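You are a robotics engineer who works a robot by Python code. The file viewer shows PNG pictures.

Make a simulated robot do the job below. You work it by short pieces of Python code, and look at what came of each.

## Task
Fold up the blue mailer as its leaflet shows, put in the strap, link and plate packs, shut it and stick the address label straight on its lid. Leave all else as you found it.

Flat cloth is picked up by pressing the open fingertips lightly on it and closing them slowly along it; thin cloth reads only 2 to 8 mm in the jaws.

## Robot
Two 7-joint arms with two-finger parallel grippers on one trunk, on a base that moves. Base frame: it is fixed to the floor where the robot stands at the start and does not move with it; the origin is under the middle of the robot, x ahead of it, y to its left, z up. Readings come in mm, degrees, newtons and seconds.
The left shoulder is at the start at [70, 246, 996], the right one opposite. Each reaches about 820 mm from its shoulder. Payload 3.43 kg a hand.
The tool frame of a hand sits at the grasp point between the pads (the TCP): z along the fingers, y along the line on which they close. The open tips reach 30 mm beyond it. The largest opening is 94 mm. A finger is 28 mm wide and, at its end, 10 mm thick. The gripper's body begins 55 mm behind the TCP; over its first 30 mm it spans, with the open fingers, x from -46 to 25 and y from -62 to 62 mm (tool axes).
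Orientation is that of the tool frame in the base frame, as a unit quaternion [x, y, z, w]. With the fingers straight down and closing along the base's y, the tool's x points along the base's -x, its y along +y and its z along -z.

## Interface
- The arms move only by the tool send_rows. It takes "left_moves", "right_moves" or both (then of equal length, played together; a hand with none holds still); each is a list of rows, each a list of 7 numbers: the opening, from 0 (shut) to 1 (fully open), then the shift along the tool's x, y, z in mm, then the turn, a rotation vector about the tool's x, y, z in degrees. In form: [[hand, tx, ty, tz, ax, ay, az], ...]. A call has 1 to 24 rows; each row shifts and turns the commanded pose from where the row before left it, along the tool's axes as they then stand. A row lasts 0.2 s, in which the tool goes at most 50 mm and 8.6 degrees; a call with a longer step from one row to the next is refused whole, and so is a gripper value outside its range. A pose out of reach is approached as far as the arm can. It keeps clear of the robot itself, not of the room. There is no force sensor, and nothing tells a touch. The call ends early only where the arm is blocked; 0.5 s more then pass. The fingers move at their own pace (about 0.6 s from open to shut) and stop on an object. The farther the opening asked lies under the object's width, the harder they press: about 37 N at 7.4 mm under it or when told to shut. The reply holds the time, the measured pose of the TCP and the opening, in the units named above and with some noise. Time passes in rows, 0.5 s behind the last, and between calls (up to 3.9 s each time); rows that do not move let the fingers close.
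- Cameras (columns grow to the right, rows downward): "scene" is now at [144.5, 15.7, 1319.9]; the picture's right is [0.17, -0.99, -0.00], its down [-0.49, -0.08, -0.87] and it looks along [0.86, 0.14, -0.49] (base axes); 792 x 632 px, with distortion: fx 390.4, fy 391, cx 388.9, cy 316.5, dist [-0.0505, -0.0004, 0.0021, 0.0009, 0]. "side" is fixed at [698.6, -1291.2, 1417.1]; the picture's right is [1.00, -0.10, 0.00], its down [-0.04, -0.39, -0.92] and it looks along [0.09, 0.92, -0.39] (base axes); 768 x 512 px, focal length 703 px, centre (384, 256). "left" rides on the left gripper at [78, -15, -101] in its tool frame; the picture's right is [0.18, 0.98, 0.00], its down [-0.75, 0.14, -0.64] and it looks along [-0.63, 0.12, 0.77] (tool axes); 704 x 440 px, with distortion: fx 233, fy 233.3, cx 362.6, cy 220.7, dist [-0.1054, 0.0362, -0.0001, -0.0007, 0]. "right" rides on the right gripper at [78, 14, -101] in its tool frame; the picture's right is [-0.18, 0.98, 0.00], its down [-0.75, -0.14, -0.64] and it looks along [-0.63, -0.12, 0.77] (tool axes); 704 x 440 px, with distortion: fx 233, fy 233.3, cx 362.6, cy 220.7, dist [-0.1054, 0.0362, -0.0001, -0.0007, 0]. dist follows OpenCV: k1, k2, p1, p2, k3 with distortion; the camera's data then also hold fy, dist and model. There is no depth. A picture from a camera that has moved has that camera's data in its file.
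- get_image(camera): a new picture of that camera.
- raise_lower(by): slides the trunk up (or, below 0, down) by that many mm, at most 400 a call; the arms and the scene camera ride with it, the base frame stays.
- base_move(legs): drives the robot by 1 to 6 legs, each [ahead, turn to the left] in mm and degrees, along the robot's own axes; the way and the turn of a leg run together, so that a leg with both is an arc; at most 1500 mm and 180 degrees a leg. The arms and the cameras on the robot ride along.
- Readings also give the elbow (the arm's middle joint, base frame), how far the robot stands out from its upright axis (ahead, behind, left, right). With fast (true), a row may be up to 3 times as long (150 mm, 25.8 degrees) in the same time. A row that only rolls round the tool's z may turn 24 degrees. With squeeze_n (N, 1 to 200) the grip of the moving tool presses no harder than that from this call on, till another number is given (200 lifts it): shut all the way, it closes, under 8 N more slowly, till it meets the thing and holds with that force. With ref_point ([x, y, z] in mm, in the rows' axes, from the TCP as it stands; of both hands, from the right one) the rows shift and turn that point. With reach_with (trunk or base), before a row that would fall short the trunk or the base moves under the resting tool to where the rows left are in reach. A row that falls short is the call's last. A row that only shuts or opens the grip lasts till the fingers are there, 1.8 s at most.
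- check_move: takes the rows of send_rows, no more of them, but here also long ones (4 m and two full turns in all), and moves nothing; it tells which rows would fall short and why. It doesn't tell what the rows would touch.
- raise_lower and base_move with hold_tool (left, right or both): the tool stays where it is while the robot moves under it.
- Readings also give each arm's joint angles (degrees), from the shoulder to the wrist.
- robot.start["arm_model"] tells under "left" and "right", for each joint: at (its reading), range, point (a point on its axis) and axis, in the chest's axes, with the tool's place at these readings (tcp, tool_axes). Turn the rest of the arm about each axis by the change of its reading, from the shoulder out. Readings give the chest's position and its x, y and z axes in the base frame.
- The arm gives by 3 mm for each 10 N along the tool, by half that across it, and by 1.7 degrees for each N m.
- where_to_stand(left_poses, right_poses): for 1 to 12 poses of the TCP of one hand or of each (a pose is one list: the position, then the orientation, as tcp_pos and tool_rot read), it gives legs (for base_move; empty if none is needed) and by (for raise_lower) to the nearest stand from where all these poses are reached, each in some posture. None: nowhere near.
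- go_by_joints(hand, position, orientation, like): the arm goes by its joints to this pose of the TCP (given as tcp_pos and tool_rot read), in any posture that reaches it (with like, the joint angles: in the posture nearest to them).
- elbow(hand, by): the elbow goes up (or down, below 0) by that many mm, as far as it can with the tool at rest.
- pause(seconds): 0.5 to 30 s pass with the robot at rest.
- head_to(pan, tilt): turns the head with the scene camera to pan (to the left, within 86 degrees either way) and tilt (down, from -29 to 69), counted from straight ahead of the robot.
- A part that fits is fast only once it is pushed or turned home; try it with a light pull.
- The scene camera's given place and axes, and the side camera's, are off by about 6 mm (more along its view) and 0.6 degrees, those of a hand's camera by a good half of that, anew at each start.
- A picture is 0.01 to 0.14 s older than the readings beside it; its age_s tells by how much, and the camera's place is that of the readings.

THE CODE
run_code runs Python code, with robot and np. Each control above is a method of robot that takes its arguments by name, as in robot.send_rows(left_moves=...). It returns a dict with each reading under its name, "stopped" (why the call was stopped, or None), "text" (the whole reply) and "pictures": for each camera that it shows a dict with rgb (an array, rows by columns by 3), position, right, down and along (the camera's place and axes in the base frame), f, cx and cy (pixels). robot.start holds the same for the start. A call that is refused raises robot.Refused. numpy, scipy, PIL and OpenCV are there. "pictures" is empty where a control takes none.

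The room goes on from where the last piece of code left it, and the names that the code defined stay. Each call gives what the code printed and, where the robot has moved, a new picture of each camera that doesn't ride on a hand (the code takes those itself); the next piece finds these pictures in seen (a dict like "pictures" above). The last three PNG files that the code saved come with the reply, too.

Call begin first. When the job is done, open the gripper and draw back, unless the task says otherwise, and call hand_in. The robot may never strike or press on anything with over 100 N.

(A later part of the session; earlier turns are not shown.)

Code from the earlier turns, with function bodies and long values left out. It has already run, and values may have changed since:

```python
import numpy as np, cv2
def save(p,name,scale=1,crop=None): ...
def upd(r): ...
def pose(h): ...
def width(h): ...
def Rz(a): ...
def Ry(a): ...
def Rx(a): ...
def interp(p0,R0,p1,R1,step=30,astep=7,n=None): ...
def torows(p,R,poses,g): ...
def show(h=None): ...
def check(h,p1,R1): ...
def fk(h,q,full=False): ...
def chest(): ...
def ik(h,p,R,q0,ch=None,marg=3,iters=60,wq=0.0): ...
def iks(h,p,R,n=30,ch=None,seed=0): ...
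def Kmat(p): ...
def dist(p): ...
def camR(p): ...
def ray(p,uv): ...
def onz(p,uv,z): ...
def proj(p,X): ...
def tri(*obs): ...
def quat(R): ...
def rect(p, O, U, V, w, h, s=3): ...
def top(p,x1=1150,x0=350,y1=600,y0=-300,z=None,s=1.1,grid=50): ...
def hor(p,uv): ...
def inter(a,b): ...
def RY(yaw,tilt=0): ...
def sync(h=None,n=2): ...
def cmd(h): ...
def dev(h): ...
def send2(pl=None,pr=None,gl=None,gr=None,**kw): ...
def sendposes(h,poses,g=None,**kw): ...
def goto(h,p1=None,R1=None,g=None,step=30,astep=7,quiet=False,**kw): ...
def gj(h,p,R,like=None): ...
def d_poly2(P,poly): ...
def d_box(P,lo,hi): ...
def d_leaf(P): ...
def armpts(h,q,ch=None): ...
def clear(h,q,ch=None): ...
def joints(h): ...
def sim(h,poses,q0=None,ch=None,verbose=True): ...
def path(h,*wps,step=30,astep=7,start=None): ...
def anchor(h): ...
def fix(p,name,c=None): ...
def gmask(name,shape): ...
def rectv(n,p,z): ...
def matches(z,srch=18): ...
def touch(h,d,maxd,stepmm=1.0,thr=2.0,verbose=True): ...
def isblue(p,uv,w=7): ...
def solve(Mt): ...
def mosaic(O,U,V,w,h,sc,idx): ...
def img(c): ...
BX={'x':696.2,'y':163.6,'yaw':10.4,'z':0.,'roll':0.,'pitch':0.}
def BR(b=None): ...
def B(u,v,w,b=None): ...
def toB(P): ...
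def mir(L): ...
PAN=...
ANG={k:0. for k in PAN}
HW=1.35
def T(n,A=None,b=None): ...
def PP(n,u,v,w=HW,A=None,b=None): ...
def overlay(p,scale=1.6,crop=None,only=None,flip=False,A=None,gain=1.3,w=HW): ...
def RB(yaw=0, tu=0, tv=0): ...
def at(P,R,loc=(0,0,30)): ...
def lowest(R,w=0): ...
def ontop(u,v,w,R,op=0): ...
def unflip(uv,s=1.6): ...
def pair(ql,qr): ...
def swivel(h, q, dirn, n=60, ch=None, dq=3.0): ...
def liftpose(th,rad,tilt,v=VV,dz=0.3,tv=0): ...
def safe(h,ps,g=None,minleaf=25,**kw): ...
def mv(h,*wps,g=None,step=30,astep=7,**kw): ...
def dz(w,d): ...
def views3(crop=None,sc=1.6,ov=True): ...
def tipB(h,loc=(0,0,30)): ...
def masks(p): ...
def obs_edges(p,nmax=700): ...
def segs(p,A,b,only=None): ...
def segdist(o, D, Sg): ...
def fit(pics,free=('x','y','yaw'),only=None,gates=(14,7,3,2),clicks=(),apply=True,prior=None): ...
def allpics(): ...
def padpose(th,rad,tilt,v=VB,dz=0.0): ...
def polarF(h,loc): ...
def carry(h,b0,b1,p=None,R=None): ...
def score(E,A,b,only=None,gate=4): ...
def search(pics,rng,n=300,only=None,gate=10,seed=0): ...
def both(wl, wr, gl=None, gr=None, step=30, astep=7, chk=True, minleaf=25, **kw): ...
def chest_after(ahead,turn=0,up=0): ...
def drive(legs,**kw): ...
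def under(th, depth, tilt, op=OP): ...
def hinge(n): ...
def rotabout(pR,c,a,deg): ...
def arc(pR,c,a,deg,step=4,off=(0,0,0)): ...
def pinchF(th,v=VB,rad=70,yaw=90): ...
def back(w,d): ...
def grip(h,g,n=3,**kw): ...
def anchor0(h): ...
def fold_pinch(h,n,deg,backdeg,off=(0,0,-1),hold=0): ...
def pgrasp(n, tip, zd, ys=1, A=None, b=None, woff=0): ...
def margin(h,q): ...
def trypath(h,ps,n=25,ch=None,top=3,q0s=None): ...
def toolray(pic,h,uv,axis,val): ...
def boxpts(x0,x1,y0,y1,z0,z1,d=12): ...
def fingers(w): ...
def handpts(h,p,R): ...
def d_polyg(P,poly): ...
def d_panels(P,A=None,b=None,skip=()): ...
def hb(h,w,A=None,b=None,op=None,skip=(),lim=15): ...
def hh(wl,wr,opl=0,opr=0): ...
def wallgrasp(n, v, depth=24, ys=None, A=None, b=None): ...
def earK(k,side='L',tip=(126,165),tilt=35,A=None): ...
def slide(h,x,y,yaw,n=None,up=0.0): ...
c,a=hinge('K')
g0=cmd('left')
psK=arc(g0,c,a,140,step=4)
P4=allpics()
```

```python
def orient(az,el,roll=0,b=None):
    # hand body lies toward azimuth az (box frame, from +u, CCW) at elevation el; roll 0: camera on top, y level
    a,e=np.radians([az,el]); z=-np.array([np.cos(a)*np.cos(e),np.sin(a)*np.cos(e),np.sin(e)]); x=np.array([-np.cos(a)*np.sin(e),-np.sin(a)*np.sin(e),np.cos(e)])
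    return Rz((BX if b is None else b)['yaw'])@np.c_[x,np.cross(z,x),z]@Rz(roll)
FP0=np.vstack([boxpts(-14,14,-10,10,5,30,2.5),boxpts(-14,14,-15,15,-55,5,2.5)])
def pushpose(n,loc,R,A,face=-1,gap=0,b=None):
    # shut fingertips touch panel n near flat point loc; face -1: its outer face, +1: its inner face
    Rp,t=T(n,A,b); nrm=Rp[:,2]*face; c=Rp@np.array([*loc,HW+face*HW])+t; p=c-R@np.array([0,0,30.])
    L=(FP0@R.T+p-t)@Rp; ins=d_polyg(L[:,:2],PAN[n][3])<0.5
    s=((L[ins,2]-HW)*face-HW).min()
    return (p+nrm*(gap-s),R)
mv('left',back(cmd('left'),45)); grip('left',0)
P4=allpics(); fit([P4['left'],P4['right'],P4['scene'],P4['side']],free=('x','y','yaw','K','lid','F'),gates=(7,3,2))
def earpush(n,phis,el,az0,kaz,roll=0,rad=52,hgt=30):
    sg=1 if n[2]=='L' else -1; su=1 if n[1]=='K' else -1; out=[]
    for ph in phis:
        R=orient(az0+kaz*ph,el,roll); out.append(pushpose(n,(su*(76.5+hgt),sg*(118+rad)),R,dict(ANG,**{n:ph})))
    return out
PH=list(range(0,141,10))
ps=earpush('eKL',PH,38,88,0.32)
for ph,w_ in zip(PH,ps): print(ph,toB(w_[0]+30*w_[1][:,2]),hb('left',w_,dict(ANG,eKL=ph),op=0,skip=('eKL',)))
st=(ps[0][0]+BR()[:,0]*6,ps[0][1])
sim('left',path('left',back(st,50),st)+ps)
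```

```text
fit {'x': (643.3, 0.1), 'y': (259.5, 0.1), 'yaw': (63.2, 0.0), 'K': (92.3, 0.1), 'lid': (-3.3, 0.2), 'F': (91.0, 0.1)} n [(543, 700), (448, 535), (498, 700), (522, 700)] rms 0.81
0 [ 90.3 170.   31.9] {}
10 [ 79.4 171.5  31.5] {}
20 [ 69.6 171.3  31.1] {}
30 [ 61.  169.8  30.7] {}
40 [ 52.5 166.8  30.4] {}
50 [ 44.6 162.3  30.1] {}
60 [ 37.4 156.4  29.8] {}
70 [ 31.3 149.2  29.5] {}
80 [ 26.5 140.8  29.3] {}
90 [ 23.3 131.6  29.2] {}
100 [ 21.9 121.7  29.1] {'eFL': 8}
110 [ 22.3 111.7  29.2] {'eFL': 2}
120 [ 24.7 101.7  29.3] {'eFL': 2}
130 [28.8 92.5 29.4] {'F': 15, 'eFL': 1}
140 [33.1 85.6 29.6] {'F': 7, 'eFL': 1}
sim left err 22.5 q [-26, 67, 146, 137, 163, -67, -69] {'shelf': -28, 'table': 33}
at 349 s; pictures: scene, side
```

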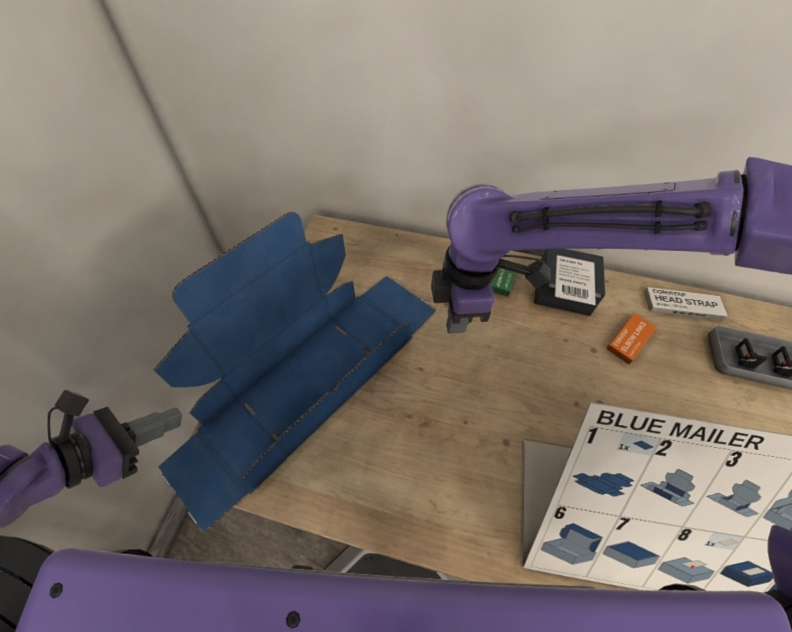

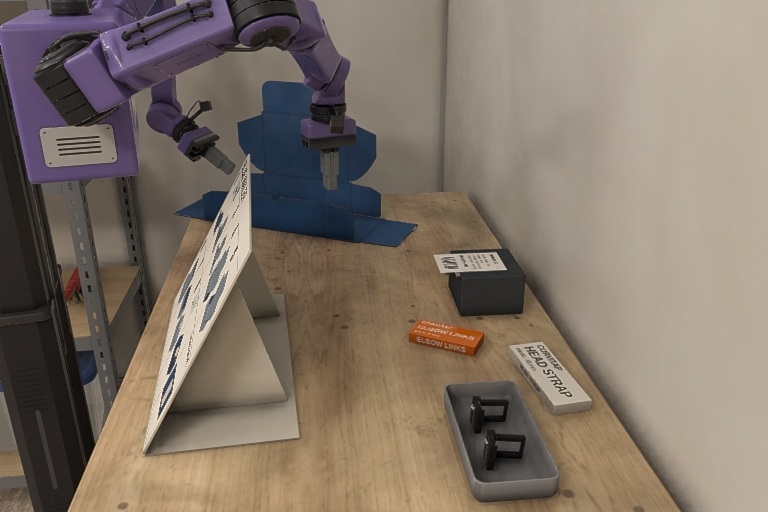

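```python
mv('left',([500,540,1060],orient(50,50))); show('left')
w=wallgrasp('F',-40)
mv('right',back(w,60),g=0.35); mv('right',w,step=15); print(grip('right',0,squeeze_n=40),dev('right'))
slide('right',620,268,12)
P4=allpics(); fit([P4['left'],P4['right'],P4['scene'],P4['side']],free=('x','y','yaw','K','lid','F'),gates=(10,5,2)); show()
def earpush(n,phis,el,kel,az0,kaz,roll=0,rad=52,hgt=30):
    sg=1 if n[2]=='L' else -1; su=1 if n[1]=='K' else -1; out=[]
    for ph in phis:
        R=orient(az0+kaz*ph,el+kel*ph,roll); out.append(pushpose(n,(su*(76.5+hgt),sg*(118+rad)),R,dict(ANG,**{n:ph})))
    return out
ps=earpush('eKL',PH,38,0.08,88,0.18)
print([(ph,hb('left',w_,dict(ANG,eKL=ph),op=0,skip=('eKL',))) for ph,w_ in zip(PH,ps)])
st=(ps[0][0]+BR()[:,0]*6,ps[0][1])
q,e,ws=sim('left',path('left',back(st,60),st)+ps); print(hh(ps[-1],cmd('right')))
```

```text
left [ 500.4  538.8 1061.9] z [0.25, -0.6, -0.76] y [-0.92, -0.39, 0.01] w 0.0 J [143, 22, -49, 102, 71, -93, 48] elb [407.5, 414.9, 1440.1]
t 351.1 chest [250.1, -1.8, 1246.4] base [250.7, -1.6, 12.0]
2.4 (array([-0.9,  1.2,  0.1]), array([-0.2, -0.2, -0. ]))
fit {'x': (621.8, 0.1), 'y': (267.1, 0.1), 'yaw': (12.3, 0.0), 'K': (89.3, 0.1), 'lid': (-1.7, 0.2), 'F': (91.3, 0.1)} n [(602, 654), (377, 561), (494, 700), (522, 624)] rms 0.81
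left [ 500.4  538.7 1061.8] z [0.25, -0.6, -0.76] y [-0.92, -0.39, 0.01] w 0.0 J [142, 22, -50, 102, 72, -93, 48] elb [405.8, 415.9, 1440.3]
right [555.6 213.3 934.2] z [-0.02, -0.01, -1.0] y [-0.98, -0.21, 0.02] w 2.4 J [105, -17, 58, 86, -51, -66, 21] elb [603.6, -67.4, 1301.3]
t 359.5 chest [249.3, -1.2, 1245.8] base [250.7, -1.6, 12.0]
[(0, {}), (10, {}), (20, {'dL': 14}), (30, {'dL': 12}), (40, {'dL': 9}), (50, {'dL': 3}), (60, {'dL': 10}), (70, {}), (80, {}), (90, {}), (100, {}), (110, {}), (120, {}), (130, {}), (140, {})]
sim left err 0.1 q [122, 17, -17, 109, 93, -55, 31] {'wallL': 56, 'table': 70}
102
at 359 s; pictures: scene, side
```

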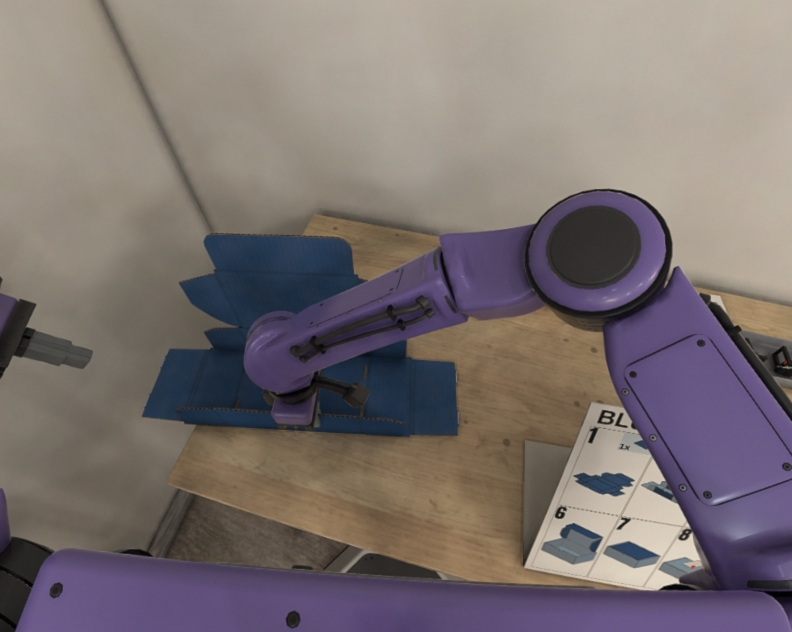

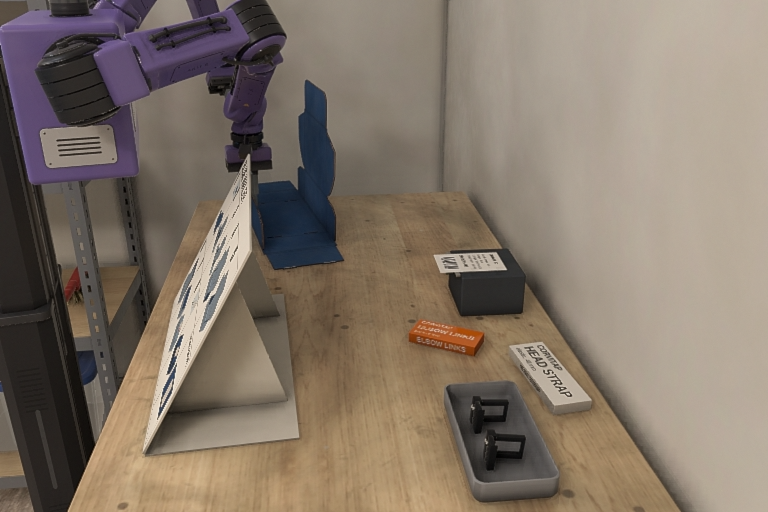

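```python
def earpush(n,phis,elf,azf,roll=0,rad=52,hgt=30):
    sg=1 if n[2]=='L' else -1; su=1 if n[1]=='K' else -1; out=[]
    for ph in phis:
        R=orient(azf(ph),elf(ph),roll); out.append(pushpose(n,(su*(76.5+hgt),sg*(118+rad)),R,dict(ANG,**{n:ph})))
    return out
PH=list(range(0,146,5))
ps=earpush('eKL',PH,lambda f:31+0.22*max(0,f-60),lambda f:88+0.2*f)
print([(ph,x) for ph,w_ in zip(PH,ps) if (x:=hb('left',w_,dict(ANG,eKL=ph),op=0,skip=('eKL',),lim=20))])
st=(ps[0][0]+BR()[:,0]*7,ps[0][1])
mv('left',back(st,50),st,step=20); print(dev('left'))
safe('left',ps[:21]); print(dev('left'),dev('right'))
ANG['eKL']=100
P4=allpics(); fit([P4['left'],P4['scene'],P4['side']],free=('x','y','yaw','K','eKL'),gates=(10,5,2)); save(overlay(P4['left']),'l')
```

```text
[(140, {'lid': 17, 'dL': 18}), (145, {'lid': 13, 'dL': 16})]
(array([ 3.3, -2.1,  1.1]), array([-0.3, -0. , -0.2]))
(array([ 0.9, -3.3,  2.9]), array([-0.2,  0.1, -0.1])) (array([ 0.5,  0.1, -1.8]), array([-0.2, -0.1, -0.1]))
fit {'x': (619.8, 0.1), 'y': (266.2, 0.1), 'yaw': (11.7, 0.0), 'K': (93.5, 0.0), 'eKL': (104.5, 0.2)} n [(439, 700), (447, 700), (466, 552)] rms 0.85
at 368 s; pictures: scene, side, l.png
```

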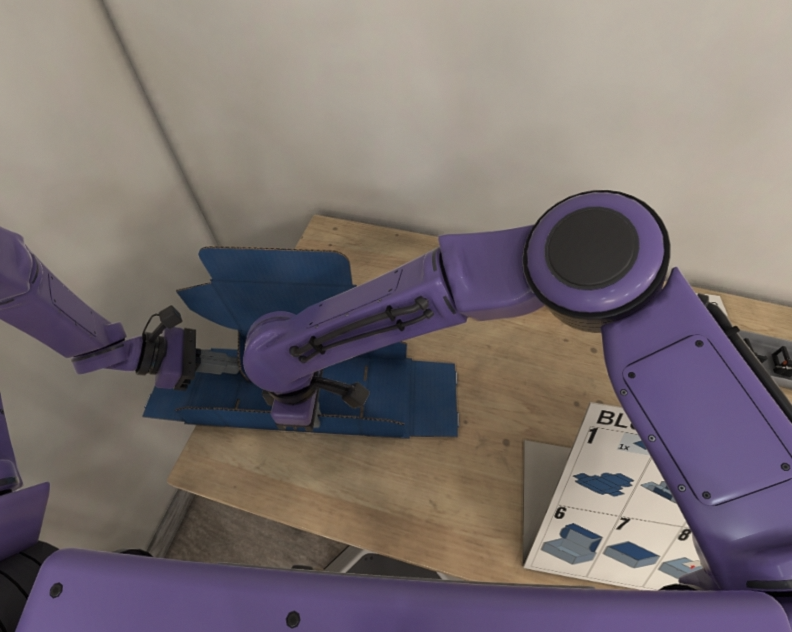

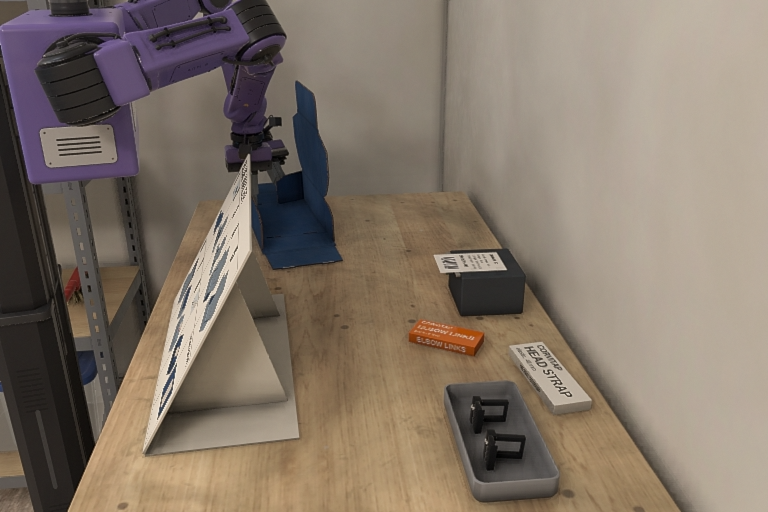

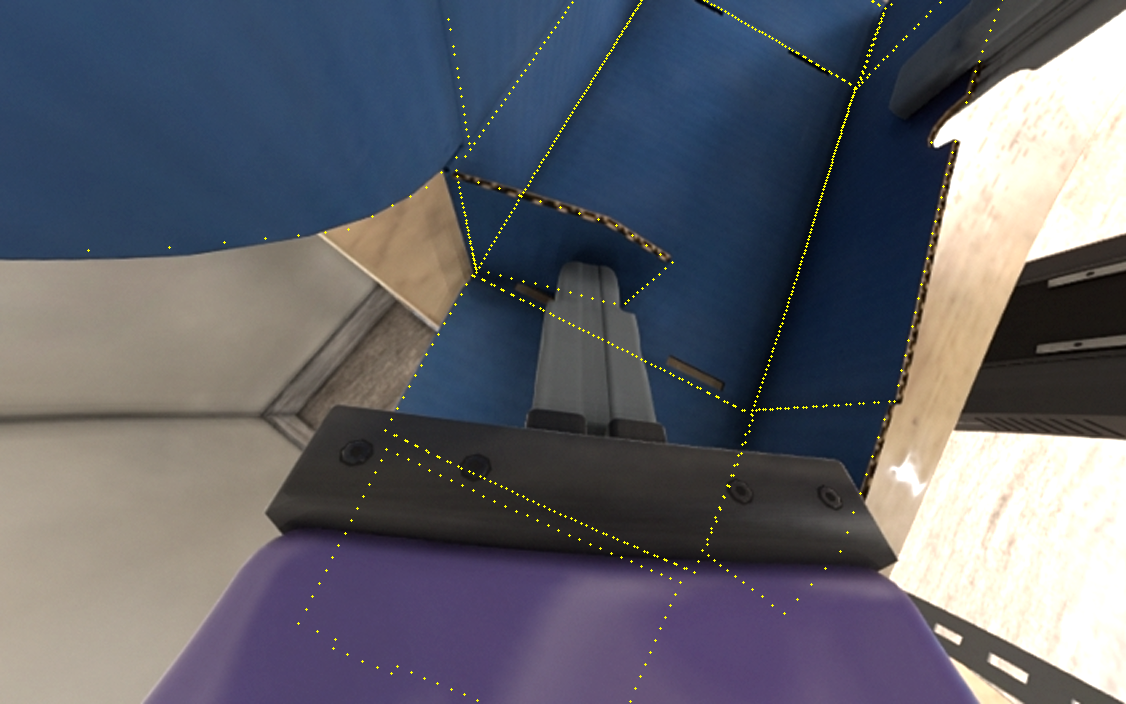

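```python
safe('left',ps[21:28]); upd(robot.pause(seconds=0.5)); ANG['eKL']=138
pl=img('left'); fit([pl],free=('K','eKL'),gates=(10,5,2)); save(overlay(pl),'l0')
safe('left',ps[14:27][::-1][::2]); upd(robot.pause(seconds=1.5)); ANG['eKL']=96; ANG['K']=90
P4=allpics(); fit([P4['left'],P4['scene'],P4['side']],free=('x','y','yaw','K','eKL'),gates=(10,5,2)); save(overlay(P4['left']),'l')
```

```text
fit {'K': (90.5, 0.0), 'eKL': (139.7, 0.1)} n [(408, 700)] rms 0.93
fit {'x': (618.7, 0.1), 'y': (268.9, 0.1), 'yaw': (11.9, 0.0), 'K': (87.7, 0.0), 'eKL': (99.9, 0.2)} n [(487, 700), (488, 700), (505, 565)] rms 0.92
at 373 s; pictures: scene, side, l0.png, l.png
```

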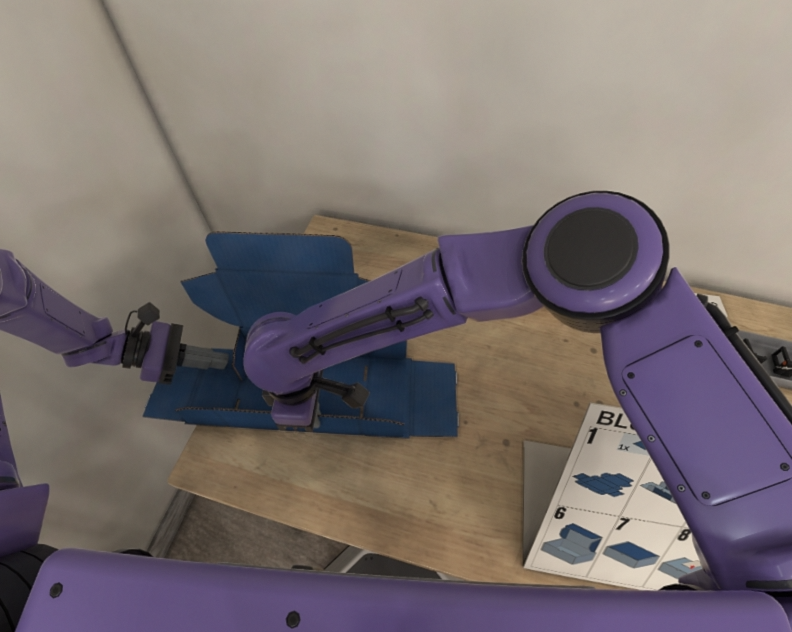

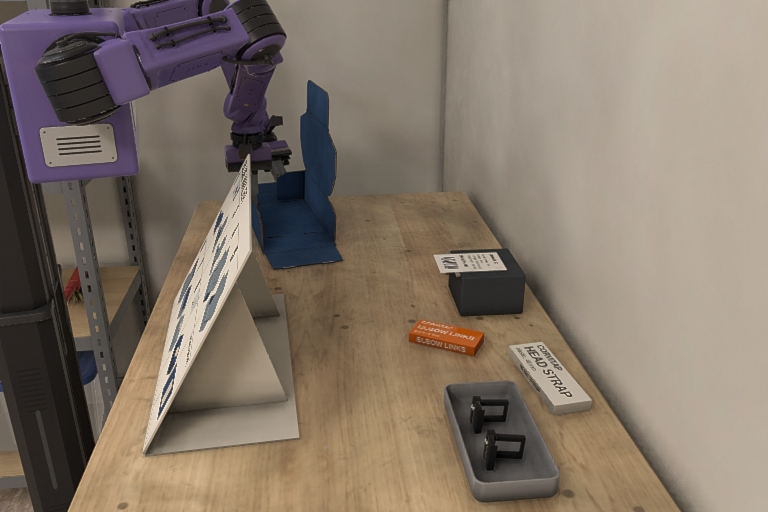

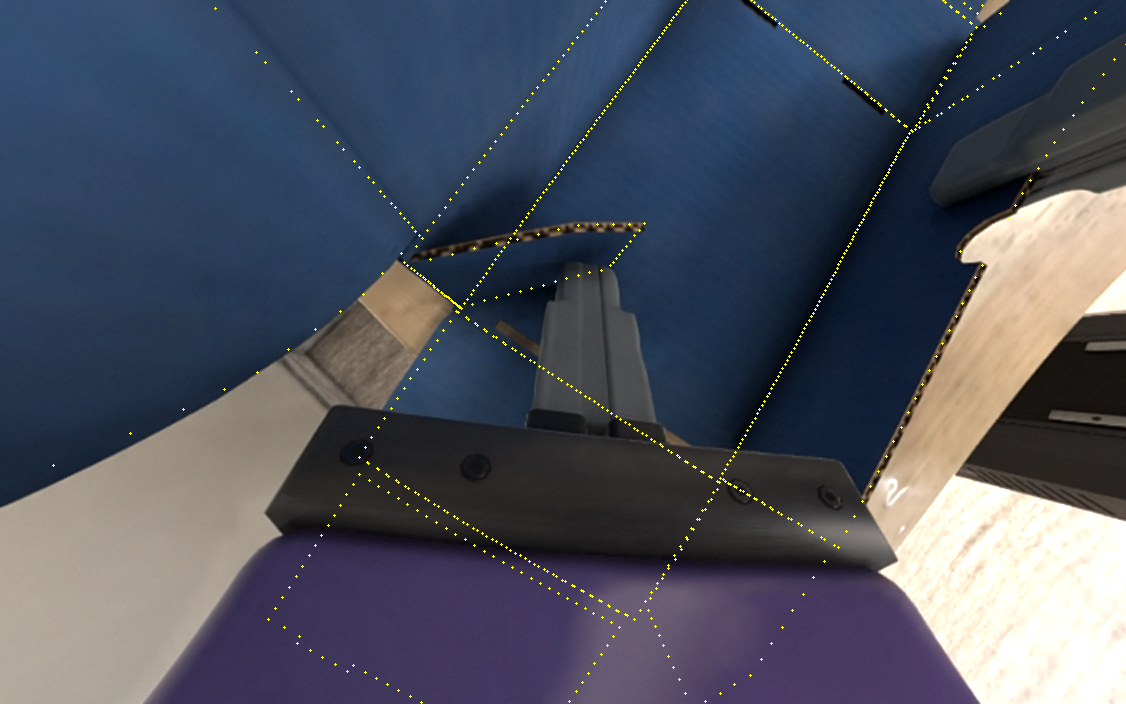

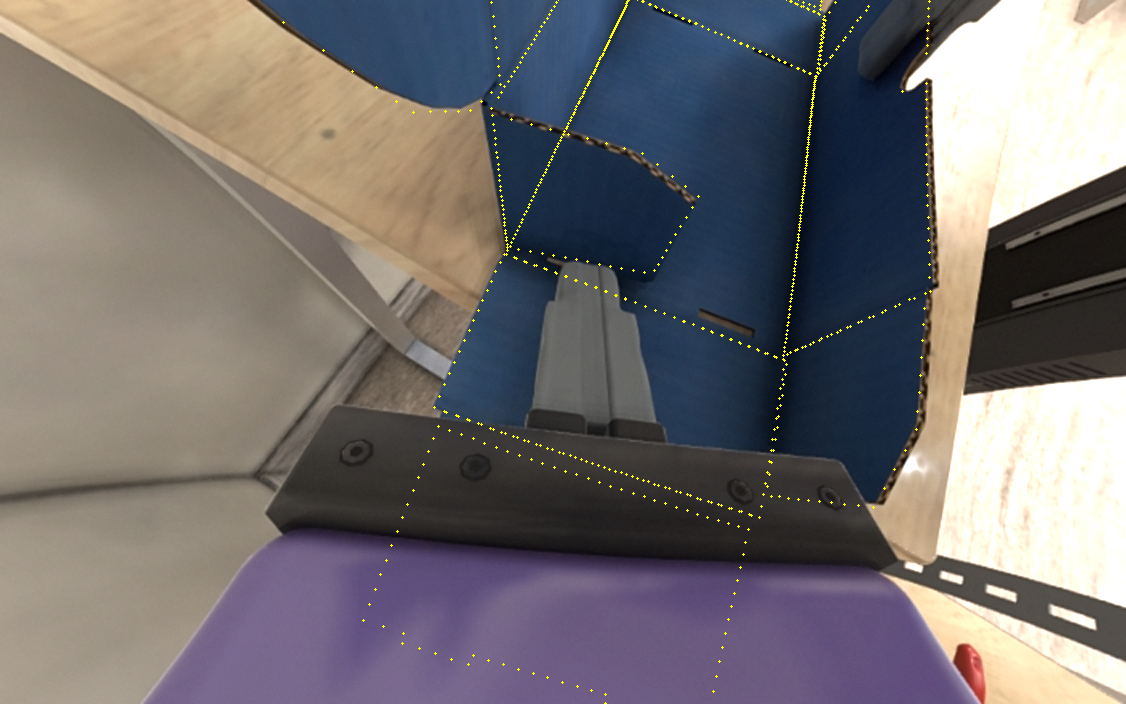

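```python
mv('left',back(cmd('left'),70)); sync('left'); anchor('left')
ps=earpush('eFL',PH,lambda f:45+0.05*f,lambda f:92-0.15*f)
print([(ph,x) for ph,w_ in zip(PH,ps) if (x:=hb('left',w_,dict(ANG,eFL=ph),op=0,skip=('eFL',),lim=20))])
st=(ps[0][0]-BR()[:,0]*7,ps[0][1]); pre=back(st,60)
ap=path('left',dz(cmd('left'),30),dz(pre,20),pre,st,step=20); print([x for w_ in ap if (x:=hb('left',w_,op=0,lim=8))],hh(ps[-1],cmd('right')))
safe('left',ap); print(dev('left'))
safe('left',ps[:28]); upd(robot.pause(seconds=1)); ANG['eFL']=135; print(dev('left'))
pl=img('left'); fit([pl],free=('x','y','eFL'),gates=(10,5,2),apply=False); save(overlay(pl),'l0')
```

```text
[(145, {'eKL': 19})]
[] 63
(array([ 0.2, -0.9,  0.1]), array([ 0.1, -0. ,  0. ]))
(array([-0.4,  0.3,  0.2]), array([ 0.2,  0.3, -0. ]))
fit {'x': (621.4, 0.0), 'y': (266.4, 0.1), 'eFL': (131.8, 0.1)} n [(580, 700)] rms 0.75
at 387 s; pictures: scene, side, l0.png
```

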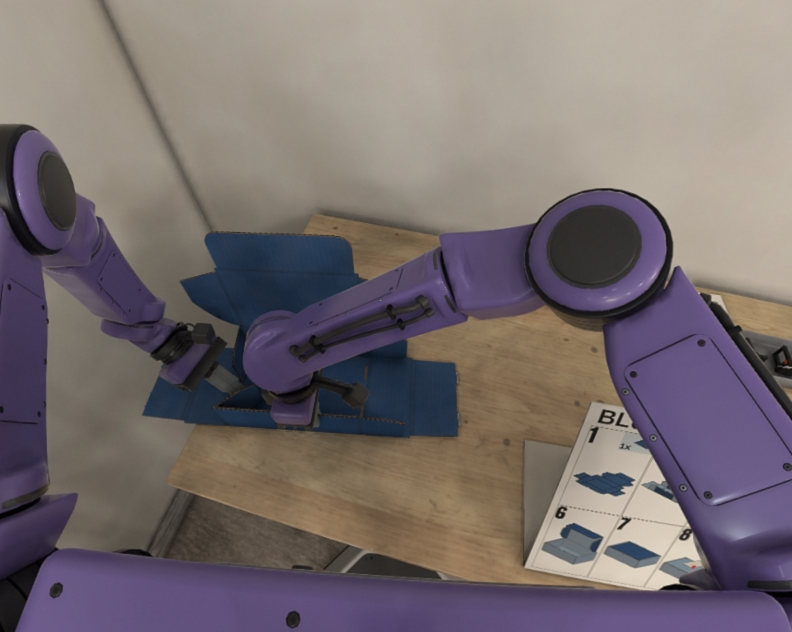

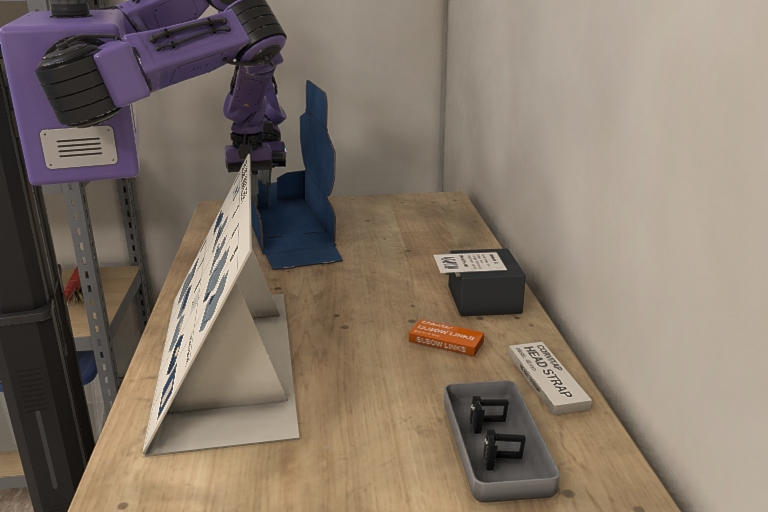

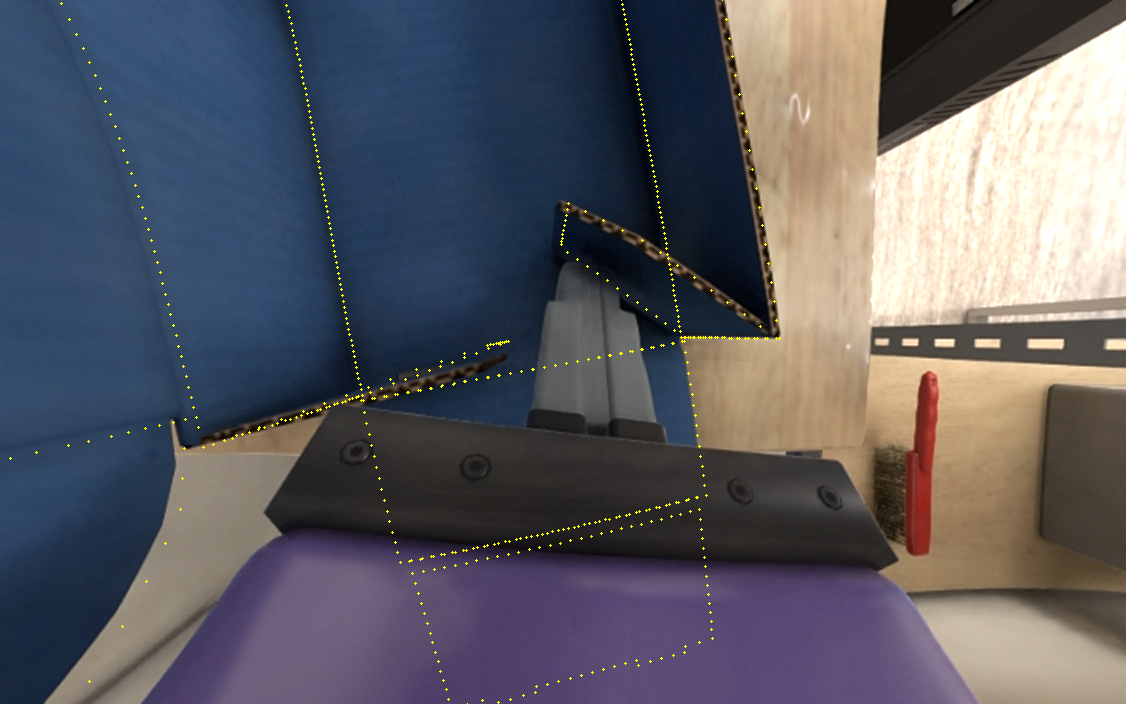

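```python
safe('left',ps[28:30]); upd(robot.pause(seconds=2))
safe('left',ps[15:29][::-1][::2]); mv('left',back(cmd('left'),40)); upd(robot.pause(seconds=1.5)); ANG['eFL']=98; ANG['eKL']=96
P4=allpics(); fit([P4['left'],P4['scene'],P4['side']],free=('x','y','yaw','K','lid','F','eKL','eFL'),gates=(10,5,2)); save(overlay(P4['left']),'l')
```

```text
fit {'x': (619.1, 0.1), 'y': (268.6, 0.1), 'yaw': (11.7, 0.0), 'K': (87.2, 0.1), 'lid': (0.7, 0.2), 'F': (91.1, 0.1), 'eKL': (94.2, 0.2), 'eFL': (109.0, 0.3)} n [(548, 700), (494, 700), (521, 622)] rms 0.81
at 394 s; pictures: scene, side, l.png
```

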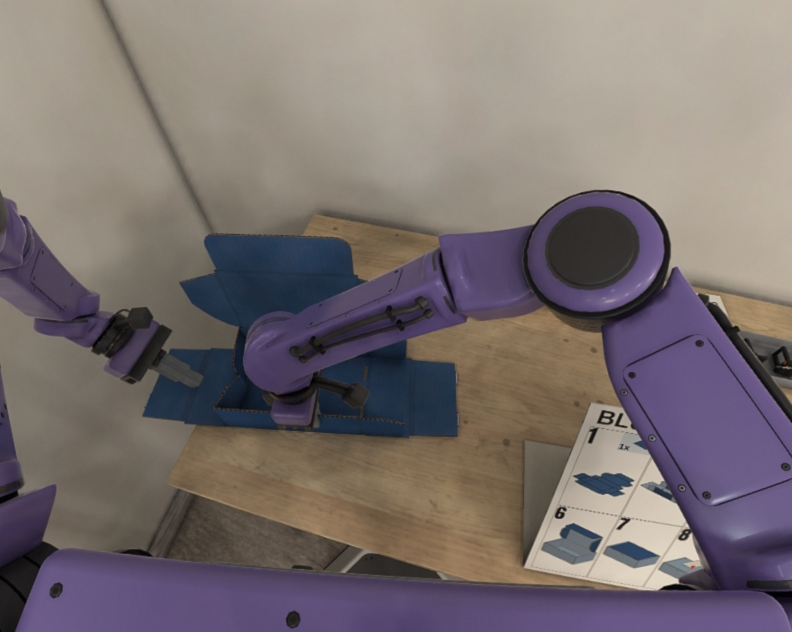

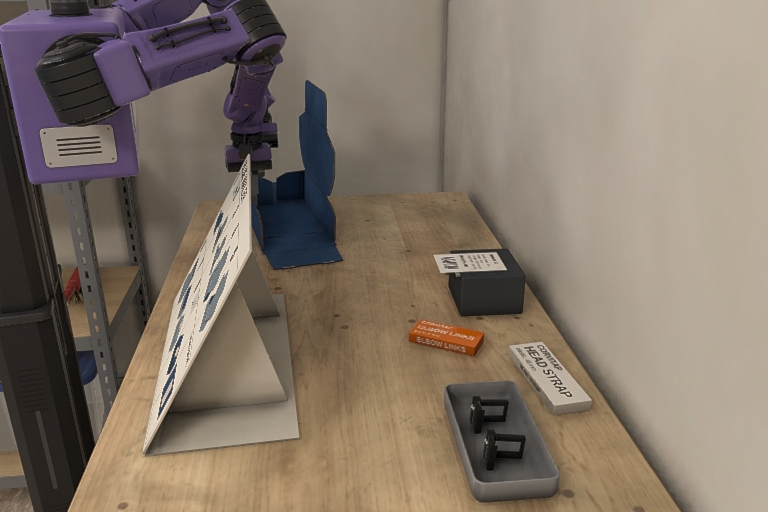

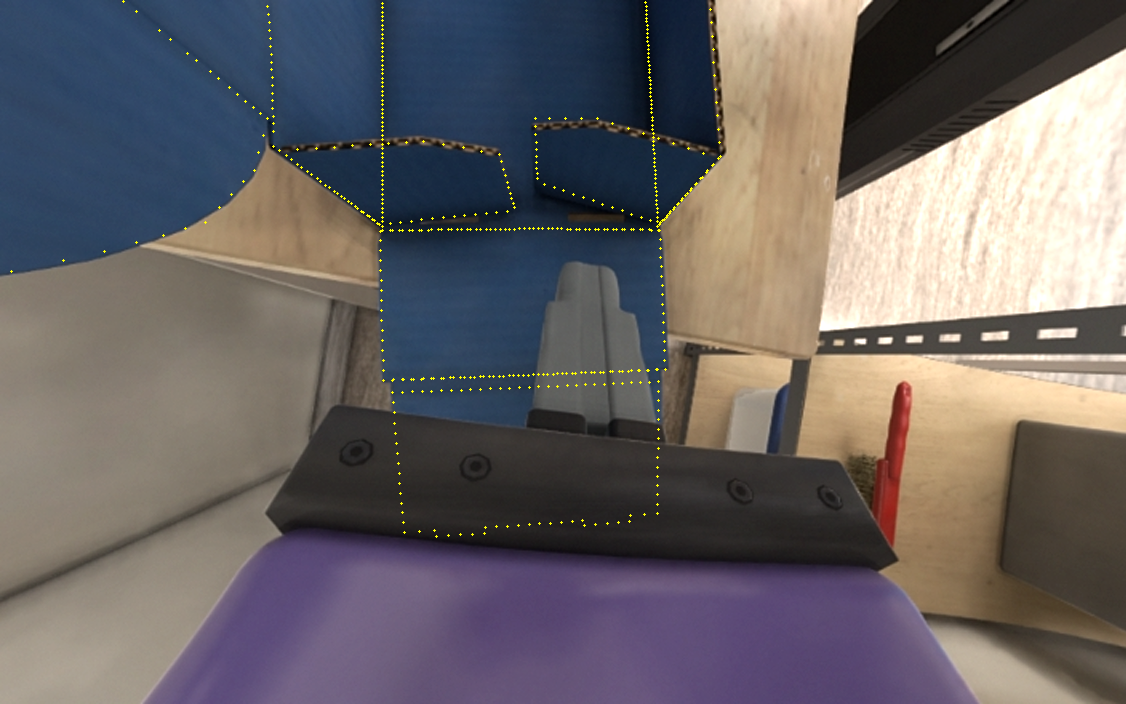

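```python
def fgrasp(v,lean,ys,depth=22):
    # pinch the front wall from above; lean>0: hand body toward +v
    s_,c_=np.sin(np.radians(lean)),np.cos(np.radians(lean)); return pgrasp('F',(-155+depth,v),(c_,-s_),ys)
wl=fgrasp(60,20,-1); print(BR().T@wl[1], hb('left',wl,op=25,skip=('F',)),hh(wl,cmd('right'),25,3))
sim('left',path('left',dz(back(wl,60),20),wl))
for roll,e0 in((180,44),(0,31)):
  for nm,elf,azf in(('eKR',lambda f:e0+0.15*max(0,f-60),lambda f:-88-0.2*f),('eFR',lambda f:52,lambda f:-92+0.15*f)):
    ps=earpush(nm,PH[::2],elf,azf,roll)
    print(roll,nm,[(ph,x) for ph,w_ in zip(PH[::2],ps) if (x:=hb('right',w_,dict(ANG,**{nm:ph}),op=0,skip=(nm,),lim=14))],hh(wl,ps[-1]))
    for o in trypath('right',[back(ps[0],40)]+ps,n=20,top=2): print('    ',round(o[0]),np.round(o[1]),np.round(o[2]),o[3])
```

```text
[[ 0.  -1.  -0. ]
 [-0.9 -0.  -0.3]
 [ 0.3  0.  -0.9]] {} 5
sim left err 0.1 q [135, -5, -16, 131, 85, -41, 20] {}
180 eKR [] 113
     2 [ 83.  37.  69.  88. 122.  42.  98.] [120. -16.  28. 102. 158. -12. 168.] {'leaf': 9, 'table': 36}
     1 [ 84.  36.  67.  88. -34. -41. -62.] [119. -14.  29. 102. -20.  11. -27.] {'leaf': 14, 'table': 36}
180 eFR [] 125
     1 [135. -19.  15. 131. -78.  47.  -9.] [ 119.  -22.   19.   96. -123.   40.   27.] {'leaf': 11, 'table': 58}
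     -4 [121.  18.  27. 131. 145. -10. 132.] [ 95.  13.  51.  96. 130.  28. 108.] {'leaf': -9, 'table': 58}
0 eKR [] 115
     9 [107.   2.   8.  83.  88. -65.  48.] [115. -14.  25. 105. 155. -33.  -3.] {'leaf': 44, 'table': 36, 'disp': 65}
     5 [106.   8.  14.  83.  78. -59.  48.] [112.  -7.  29. 105. 159. -29. -15.] {'leaf': 37, 'table': 36, 'disp': 65}
0 eFR [] 74
     1 [132.  -8.  18. 131. 123. -36.   5.] [119. -22.  19.  96.  78. -40.  48.] {'leaf': 10}
     1 [135. -20.  15. 131. 126. -47.  16.] [119. -22.  19.  96.  78. -40.  48.] {'leaf': 11}
at 394 s; pictures: none, as the robot has not moved
```

```python
mv('left',(cmd('left')[0]+[0,50,60],None))
slide('right',640,305,6)
grip('right',0.3); mv('right',(cmd('right')[0]+[0,0,50],None),([600,30,1050],RB(90)),g=0); sync('right'); anchor('right')
P4=allpics(); fit([P4['left'],P4['right'],P4['scene'],P4['side']],free=('x','y','yaw','K','lid','F','eKL','eFL'),gates=(10,5,2))
wl=fgrasp(55,20,-1); print(hb('left',wl,op=25,skip=('F',)))
mv('left',dz(back(wl,55),20),back(wl,40),g=0.27); mv('left',wl,step=15); print(grip('left',0,squeeze_n=40),dev('left')); show()
for roll,e0 in((180,44),(0,31)):
  for nm,elf,azf in(('eKR',lambda f:e0+0.15*max(0,f-60),lambda f:-88-0.2*f),('eFR',lambda f:70,lambda f:-92+0.15*f)):
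    ps=earpush(nm,PH[::2],elf,azf,roll)
    print(roll,nm,[(ph,x) for ph,w_ in zip(PH[::2],ps) if (x:=hb('right',w_,dict(ANG,**{nm:ph}),op=0,skip=(nm,),lim=14))],hh(wl,ps[-1]))
    if roll: sim('right',path('right',back(ps[0],60),ps[0])+ps)
    for o in trypath('right',[back(ps[0],40)]+ps,n=20,top=2): print('    ',round(o[0]),np.round(o[1]),np.round(o[2]),o[3])
```

```text
fit {'x': (640.5, 0.4), 'y': (303.7, 0.4), 'yaw': (8.7, 0.1), 'K': (92.6, 0.4), 'lid': (-6.7, 1.0), 'F': (94.3, 0.4), 'eKL': (61.4, 2.1), 'eFL': (107.1, 1.4)} n [(36, 273), (60, 700), (24, 700), (117, 700)] rms 1.04
{}
21.8 (array([-2.5, -0.5,  3.8]), array([ 0.3, -1.3,  0.2]))
left [558.9 357.2 939.6] z [0.0, -0.34, -0.94] y [-0.99, -0.15, 0.05] w 21.8 J [132, -6, -21, 120, 76, -50, 30] elb [500.2, 282.5, 1417.8]
right [ 596.8   30.  1049.3] z [0.0, -0.01, -1.0] y [-0.99, -0.1, -0.0] w 2.1 J [122, 24, 62, 124, -51, -75, 25] elb [626.7, -273.2, 1378.9]
t 410.9 chest [247.9, -1.7, 1246.3] base [250.7, -1.6, 12.0]
180 eKR [(140, {'dR': 13})] 106
sim right err 0.2 q [84, 12, 67, 94, -111, -42, 50] {'leaf': -15, 'table': 35}
     2 [ 82.  32.  70.  86. -39. -39. -55.] [118. -21.  28.  94. -22.   8. -16.] {'leaf': 6, 'table': 35}
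     1 [ 109.   10.   27.   86.   45.  -35. -112.] [  98.    3.   50.   94.   55.   27. -132.] {'leaf': 49, 'table': 35}
180 eFR [] 84
sim right err 0.2 q [87, 4, 66, 85, -65, -56, -15] {'leaf': 37}
     23 [108.  18.  53. 121. -86. -42.  28.] [ 90.   3.  63.  85. -62. -53. -17.] {'leaf': 48}
     22 [105.  20.  56. 121. -87. -45.  28.] [ 89.   4.  65.  85. -63. -54. -16.] {'leaf': 43}
0 eKR [] 104
     2 [106.   4.  15.  82.  83. -56.  48.] [112. -15.  28.  98. 162. -28. -11.] {'leaf': 51, 'table': 35}
     1 [ 87.  30.  54.  82.  14. -36.  77.] [86. 14. 58. 98. 18. 28. 65.] {'leaf': 3, 'table': 35}
0 eFR [] 27
     22 [115.  12.  48. 121.  80.  33.  10.] [ 96.  -1.  56.  85. 102.  46. -46.] {'leaf': 67}
     9 [ 93.  26.  66. 121.  60.  58.  -2.] [ 85.   5.  69.  85.  82.  59. -46.] {'leaf': 18}
at 411 s; pictures: scene, side
```

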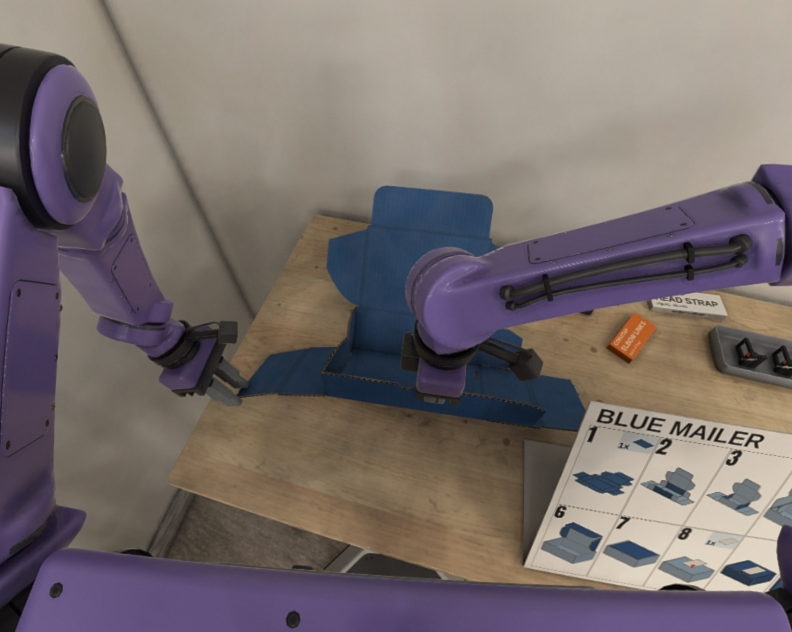

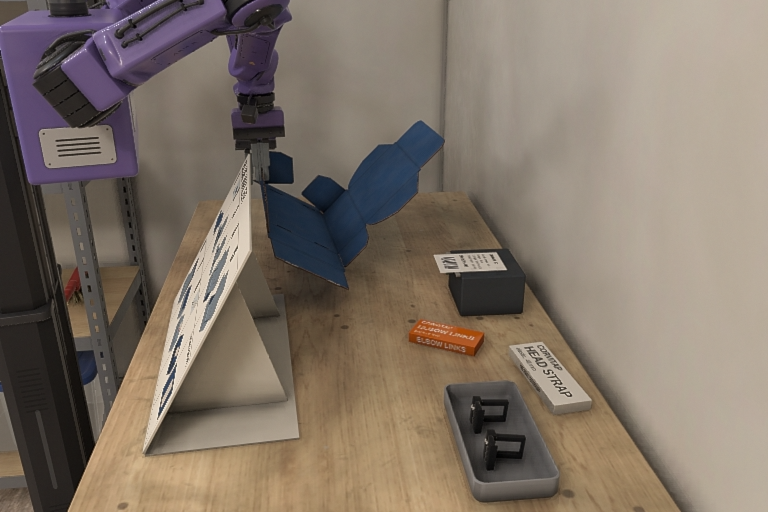

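```python
P4=allpics(); save(P4['left'],'l',1.6); save(P4['right']['rgb'][::-1,::-1],'r',1.6); save(P4['scene'],'s',2.5,(180,170,640,470))
```

```text
at 415 s; pictures: l.png, r.png, s.png
```

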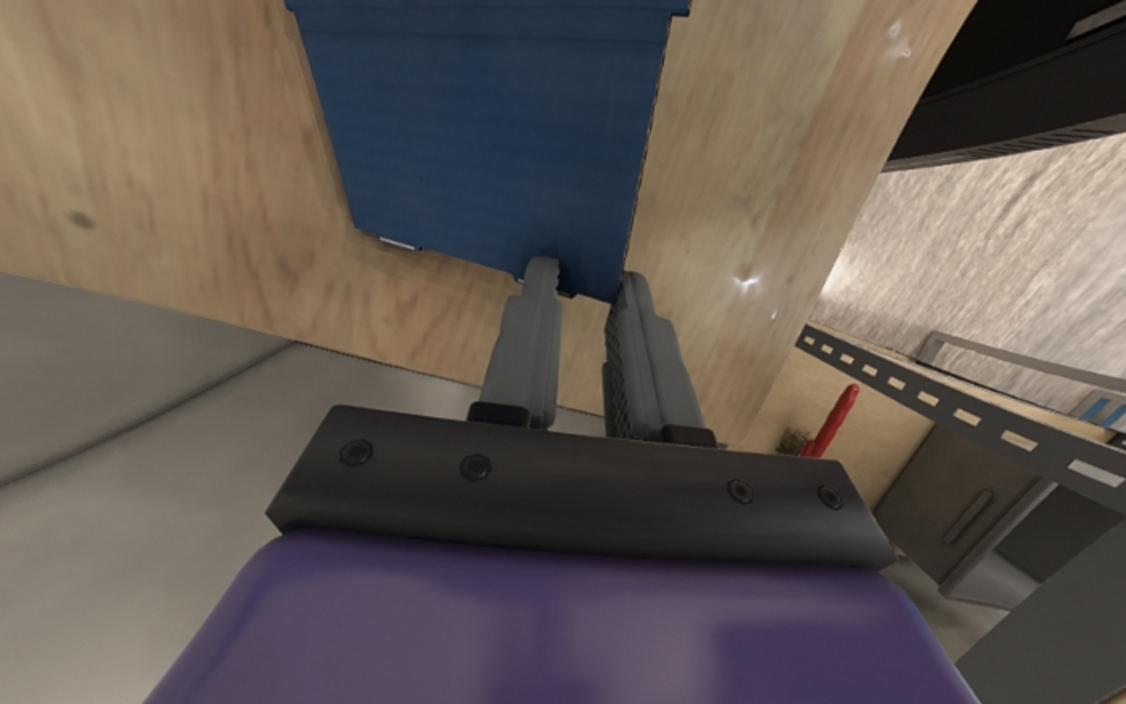

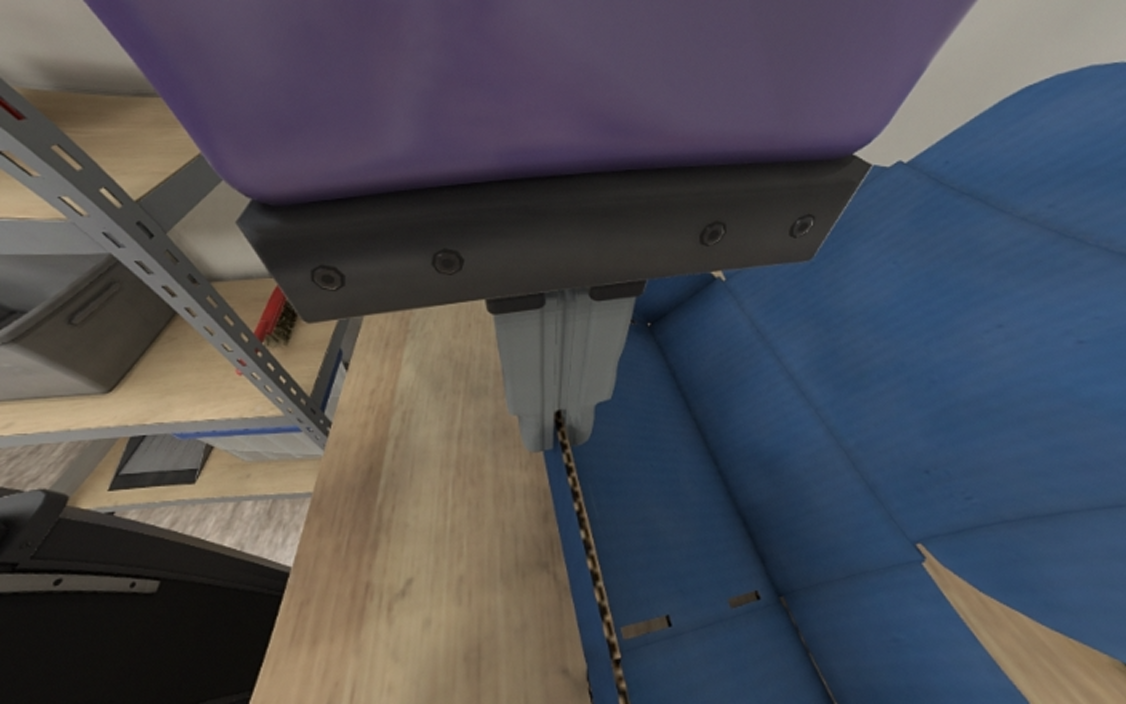

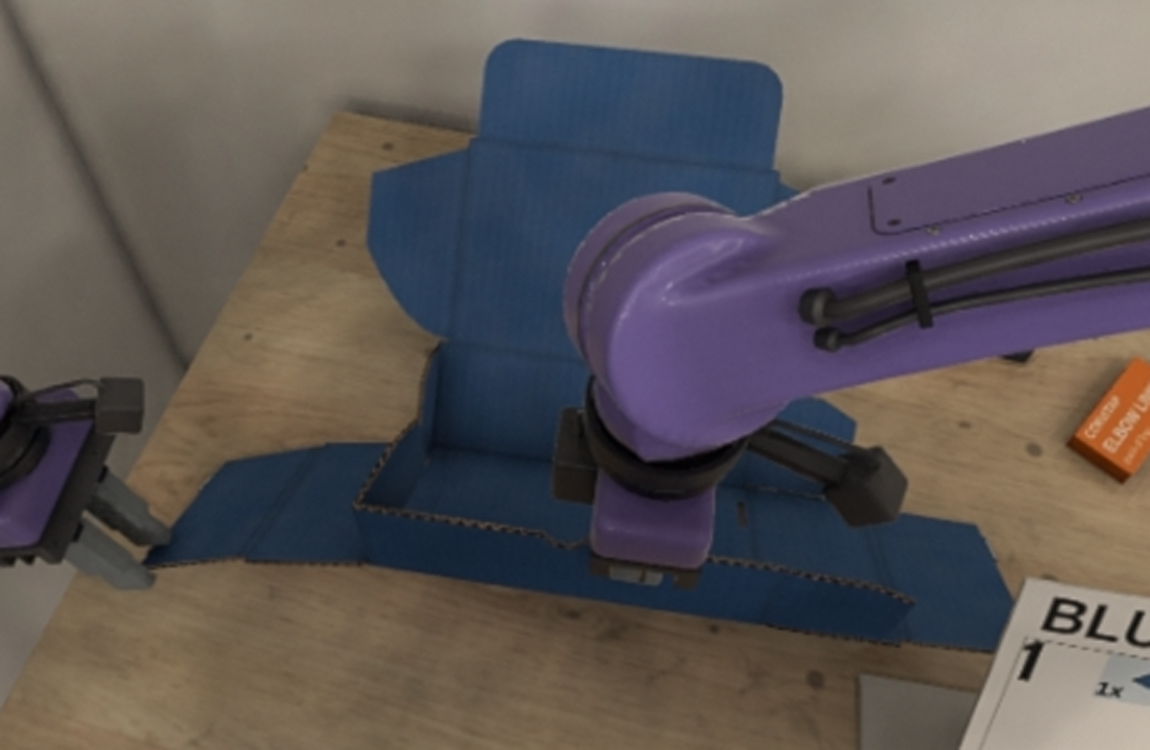

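```python
grip('left',0.4); mv('left',back(cmd('left'),70),([500,500,1130],None),step=20)
p,R=cmd('right')
mv('right',([600,130,1050],None),([590,225,1040],None),step=12)
mv('right',([590,225,965],None),step=8)
print(width('right')); P4=allpics(); save(P4['left'],'l',1.6)
```

```text
2.1
at 428 s; pictures: scene, side, l.png
```

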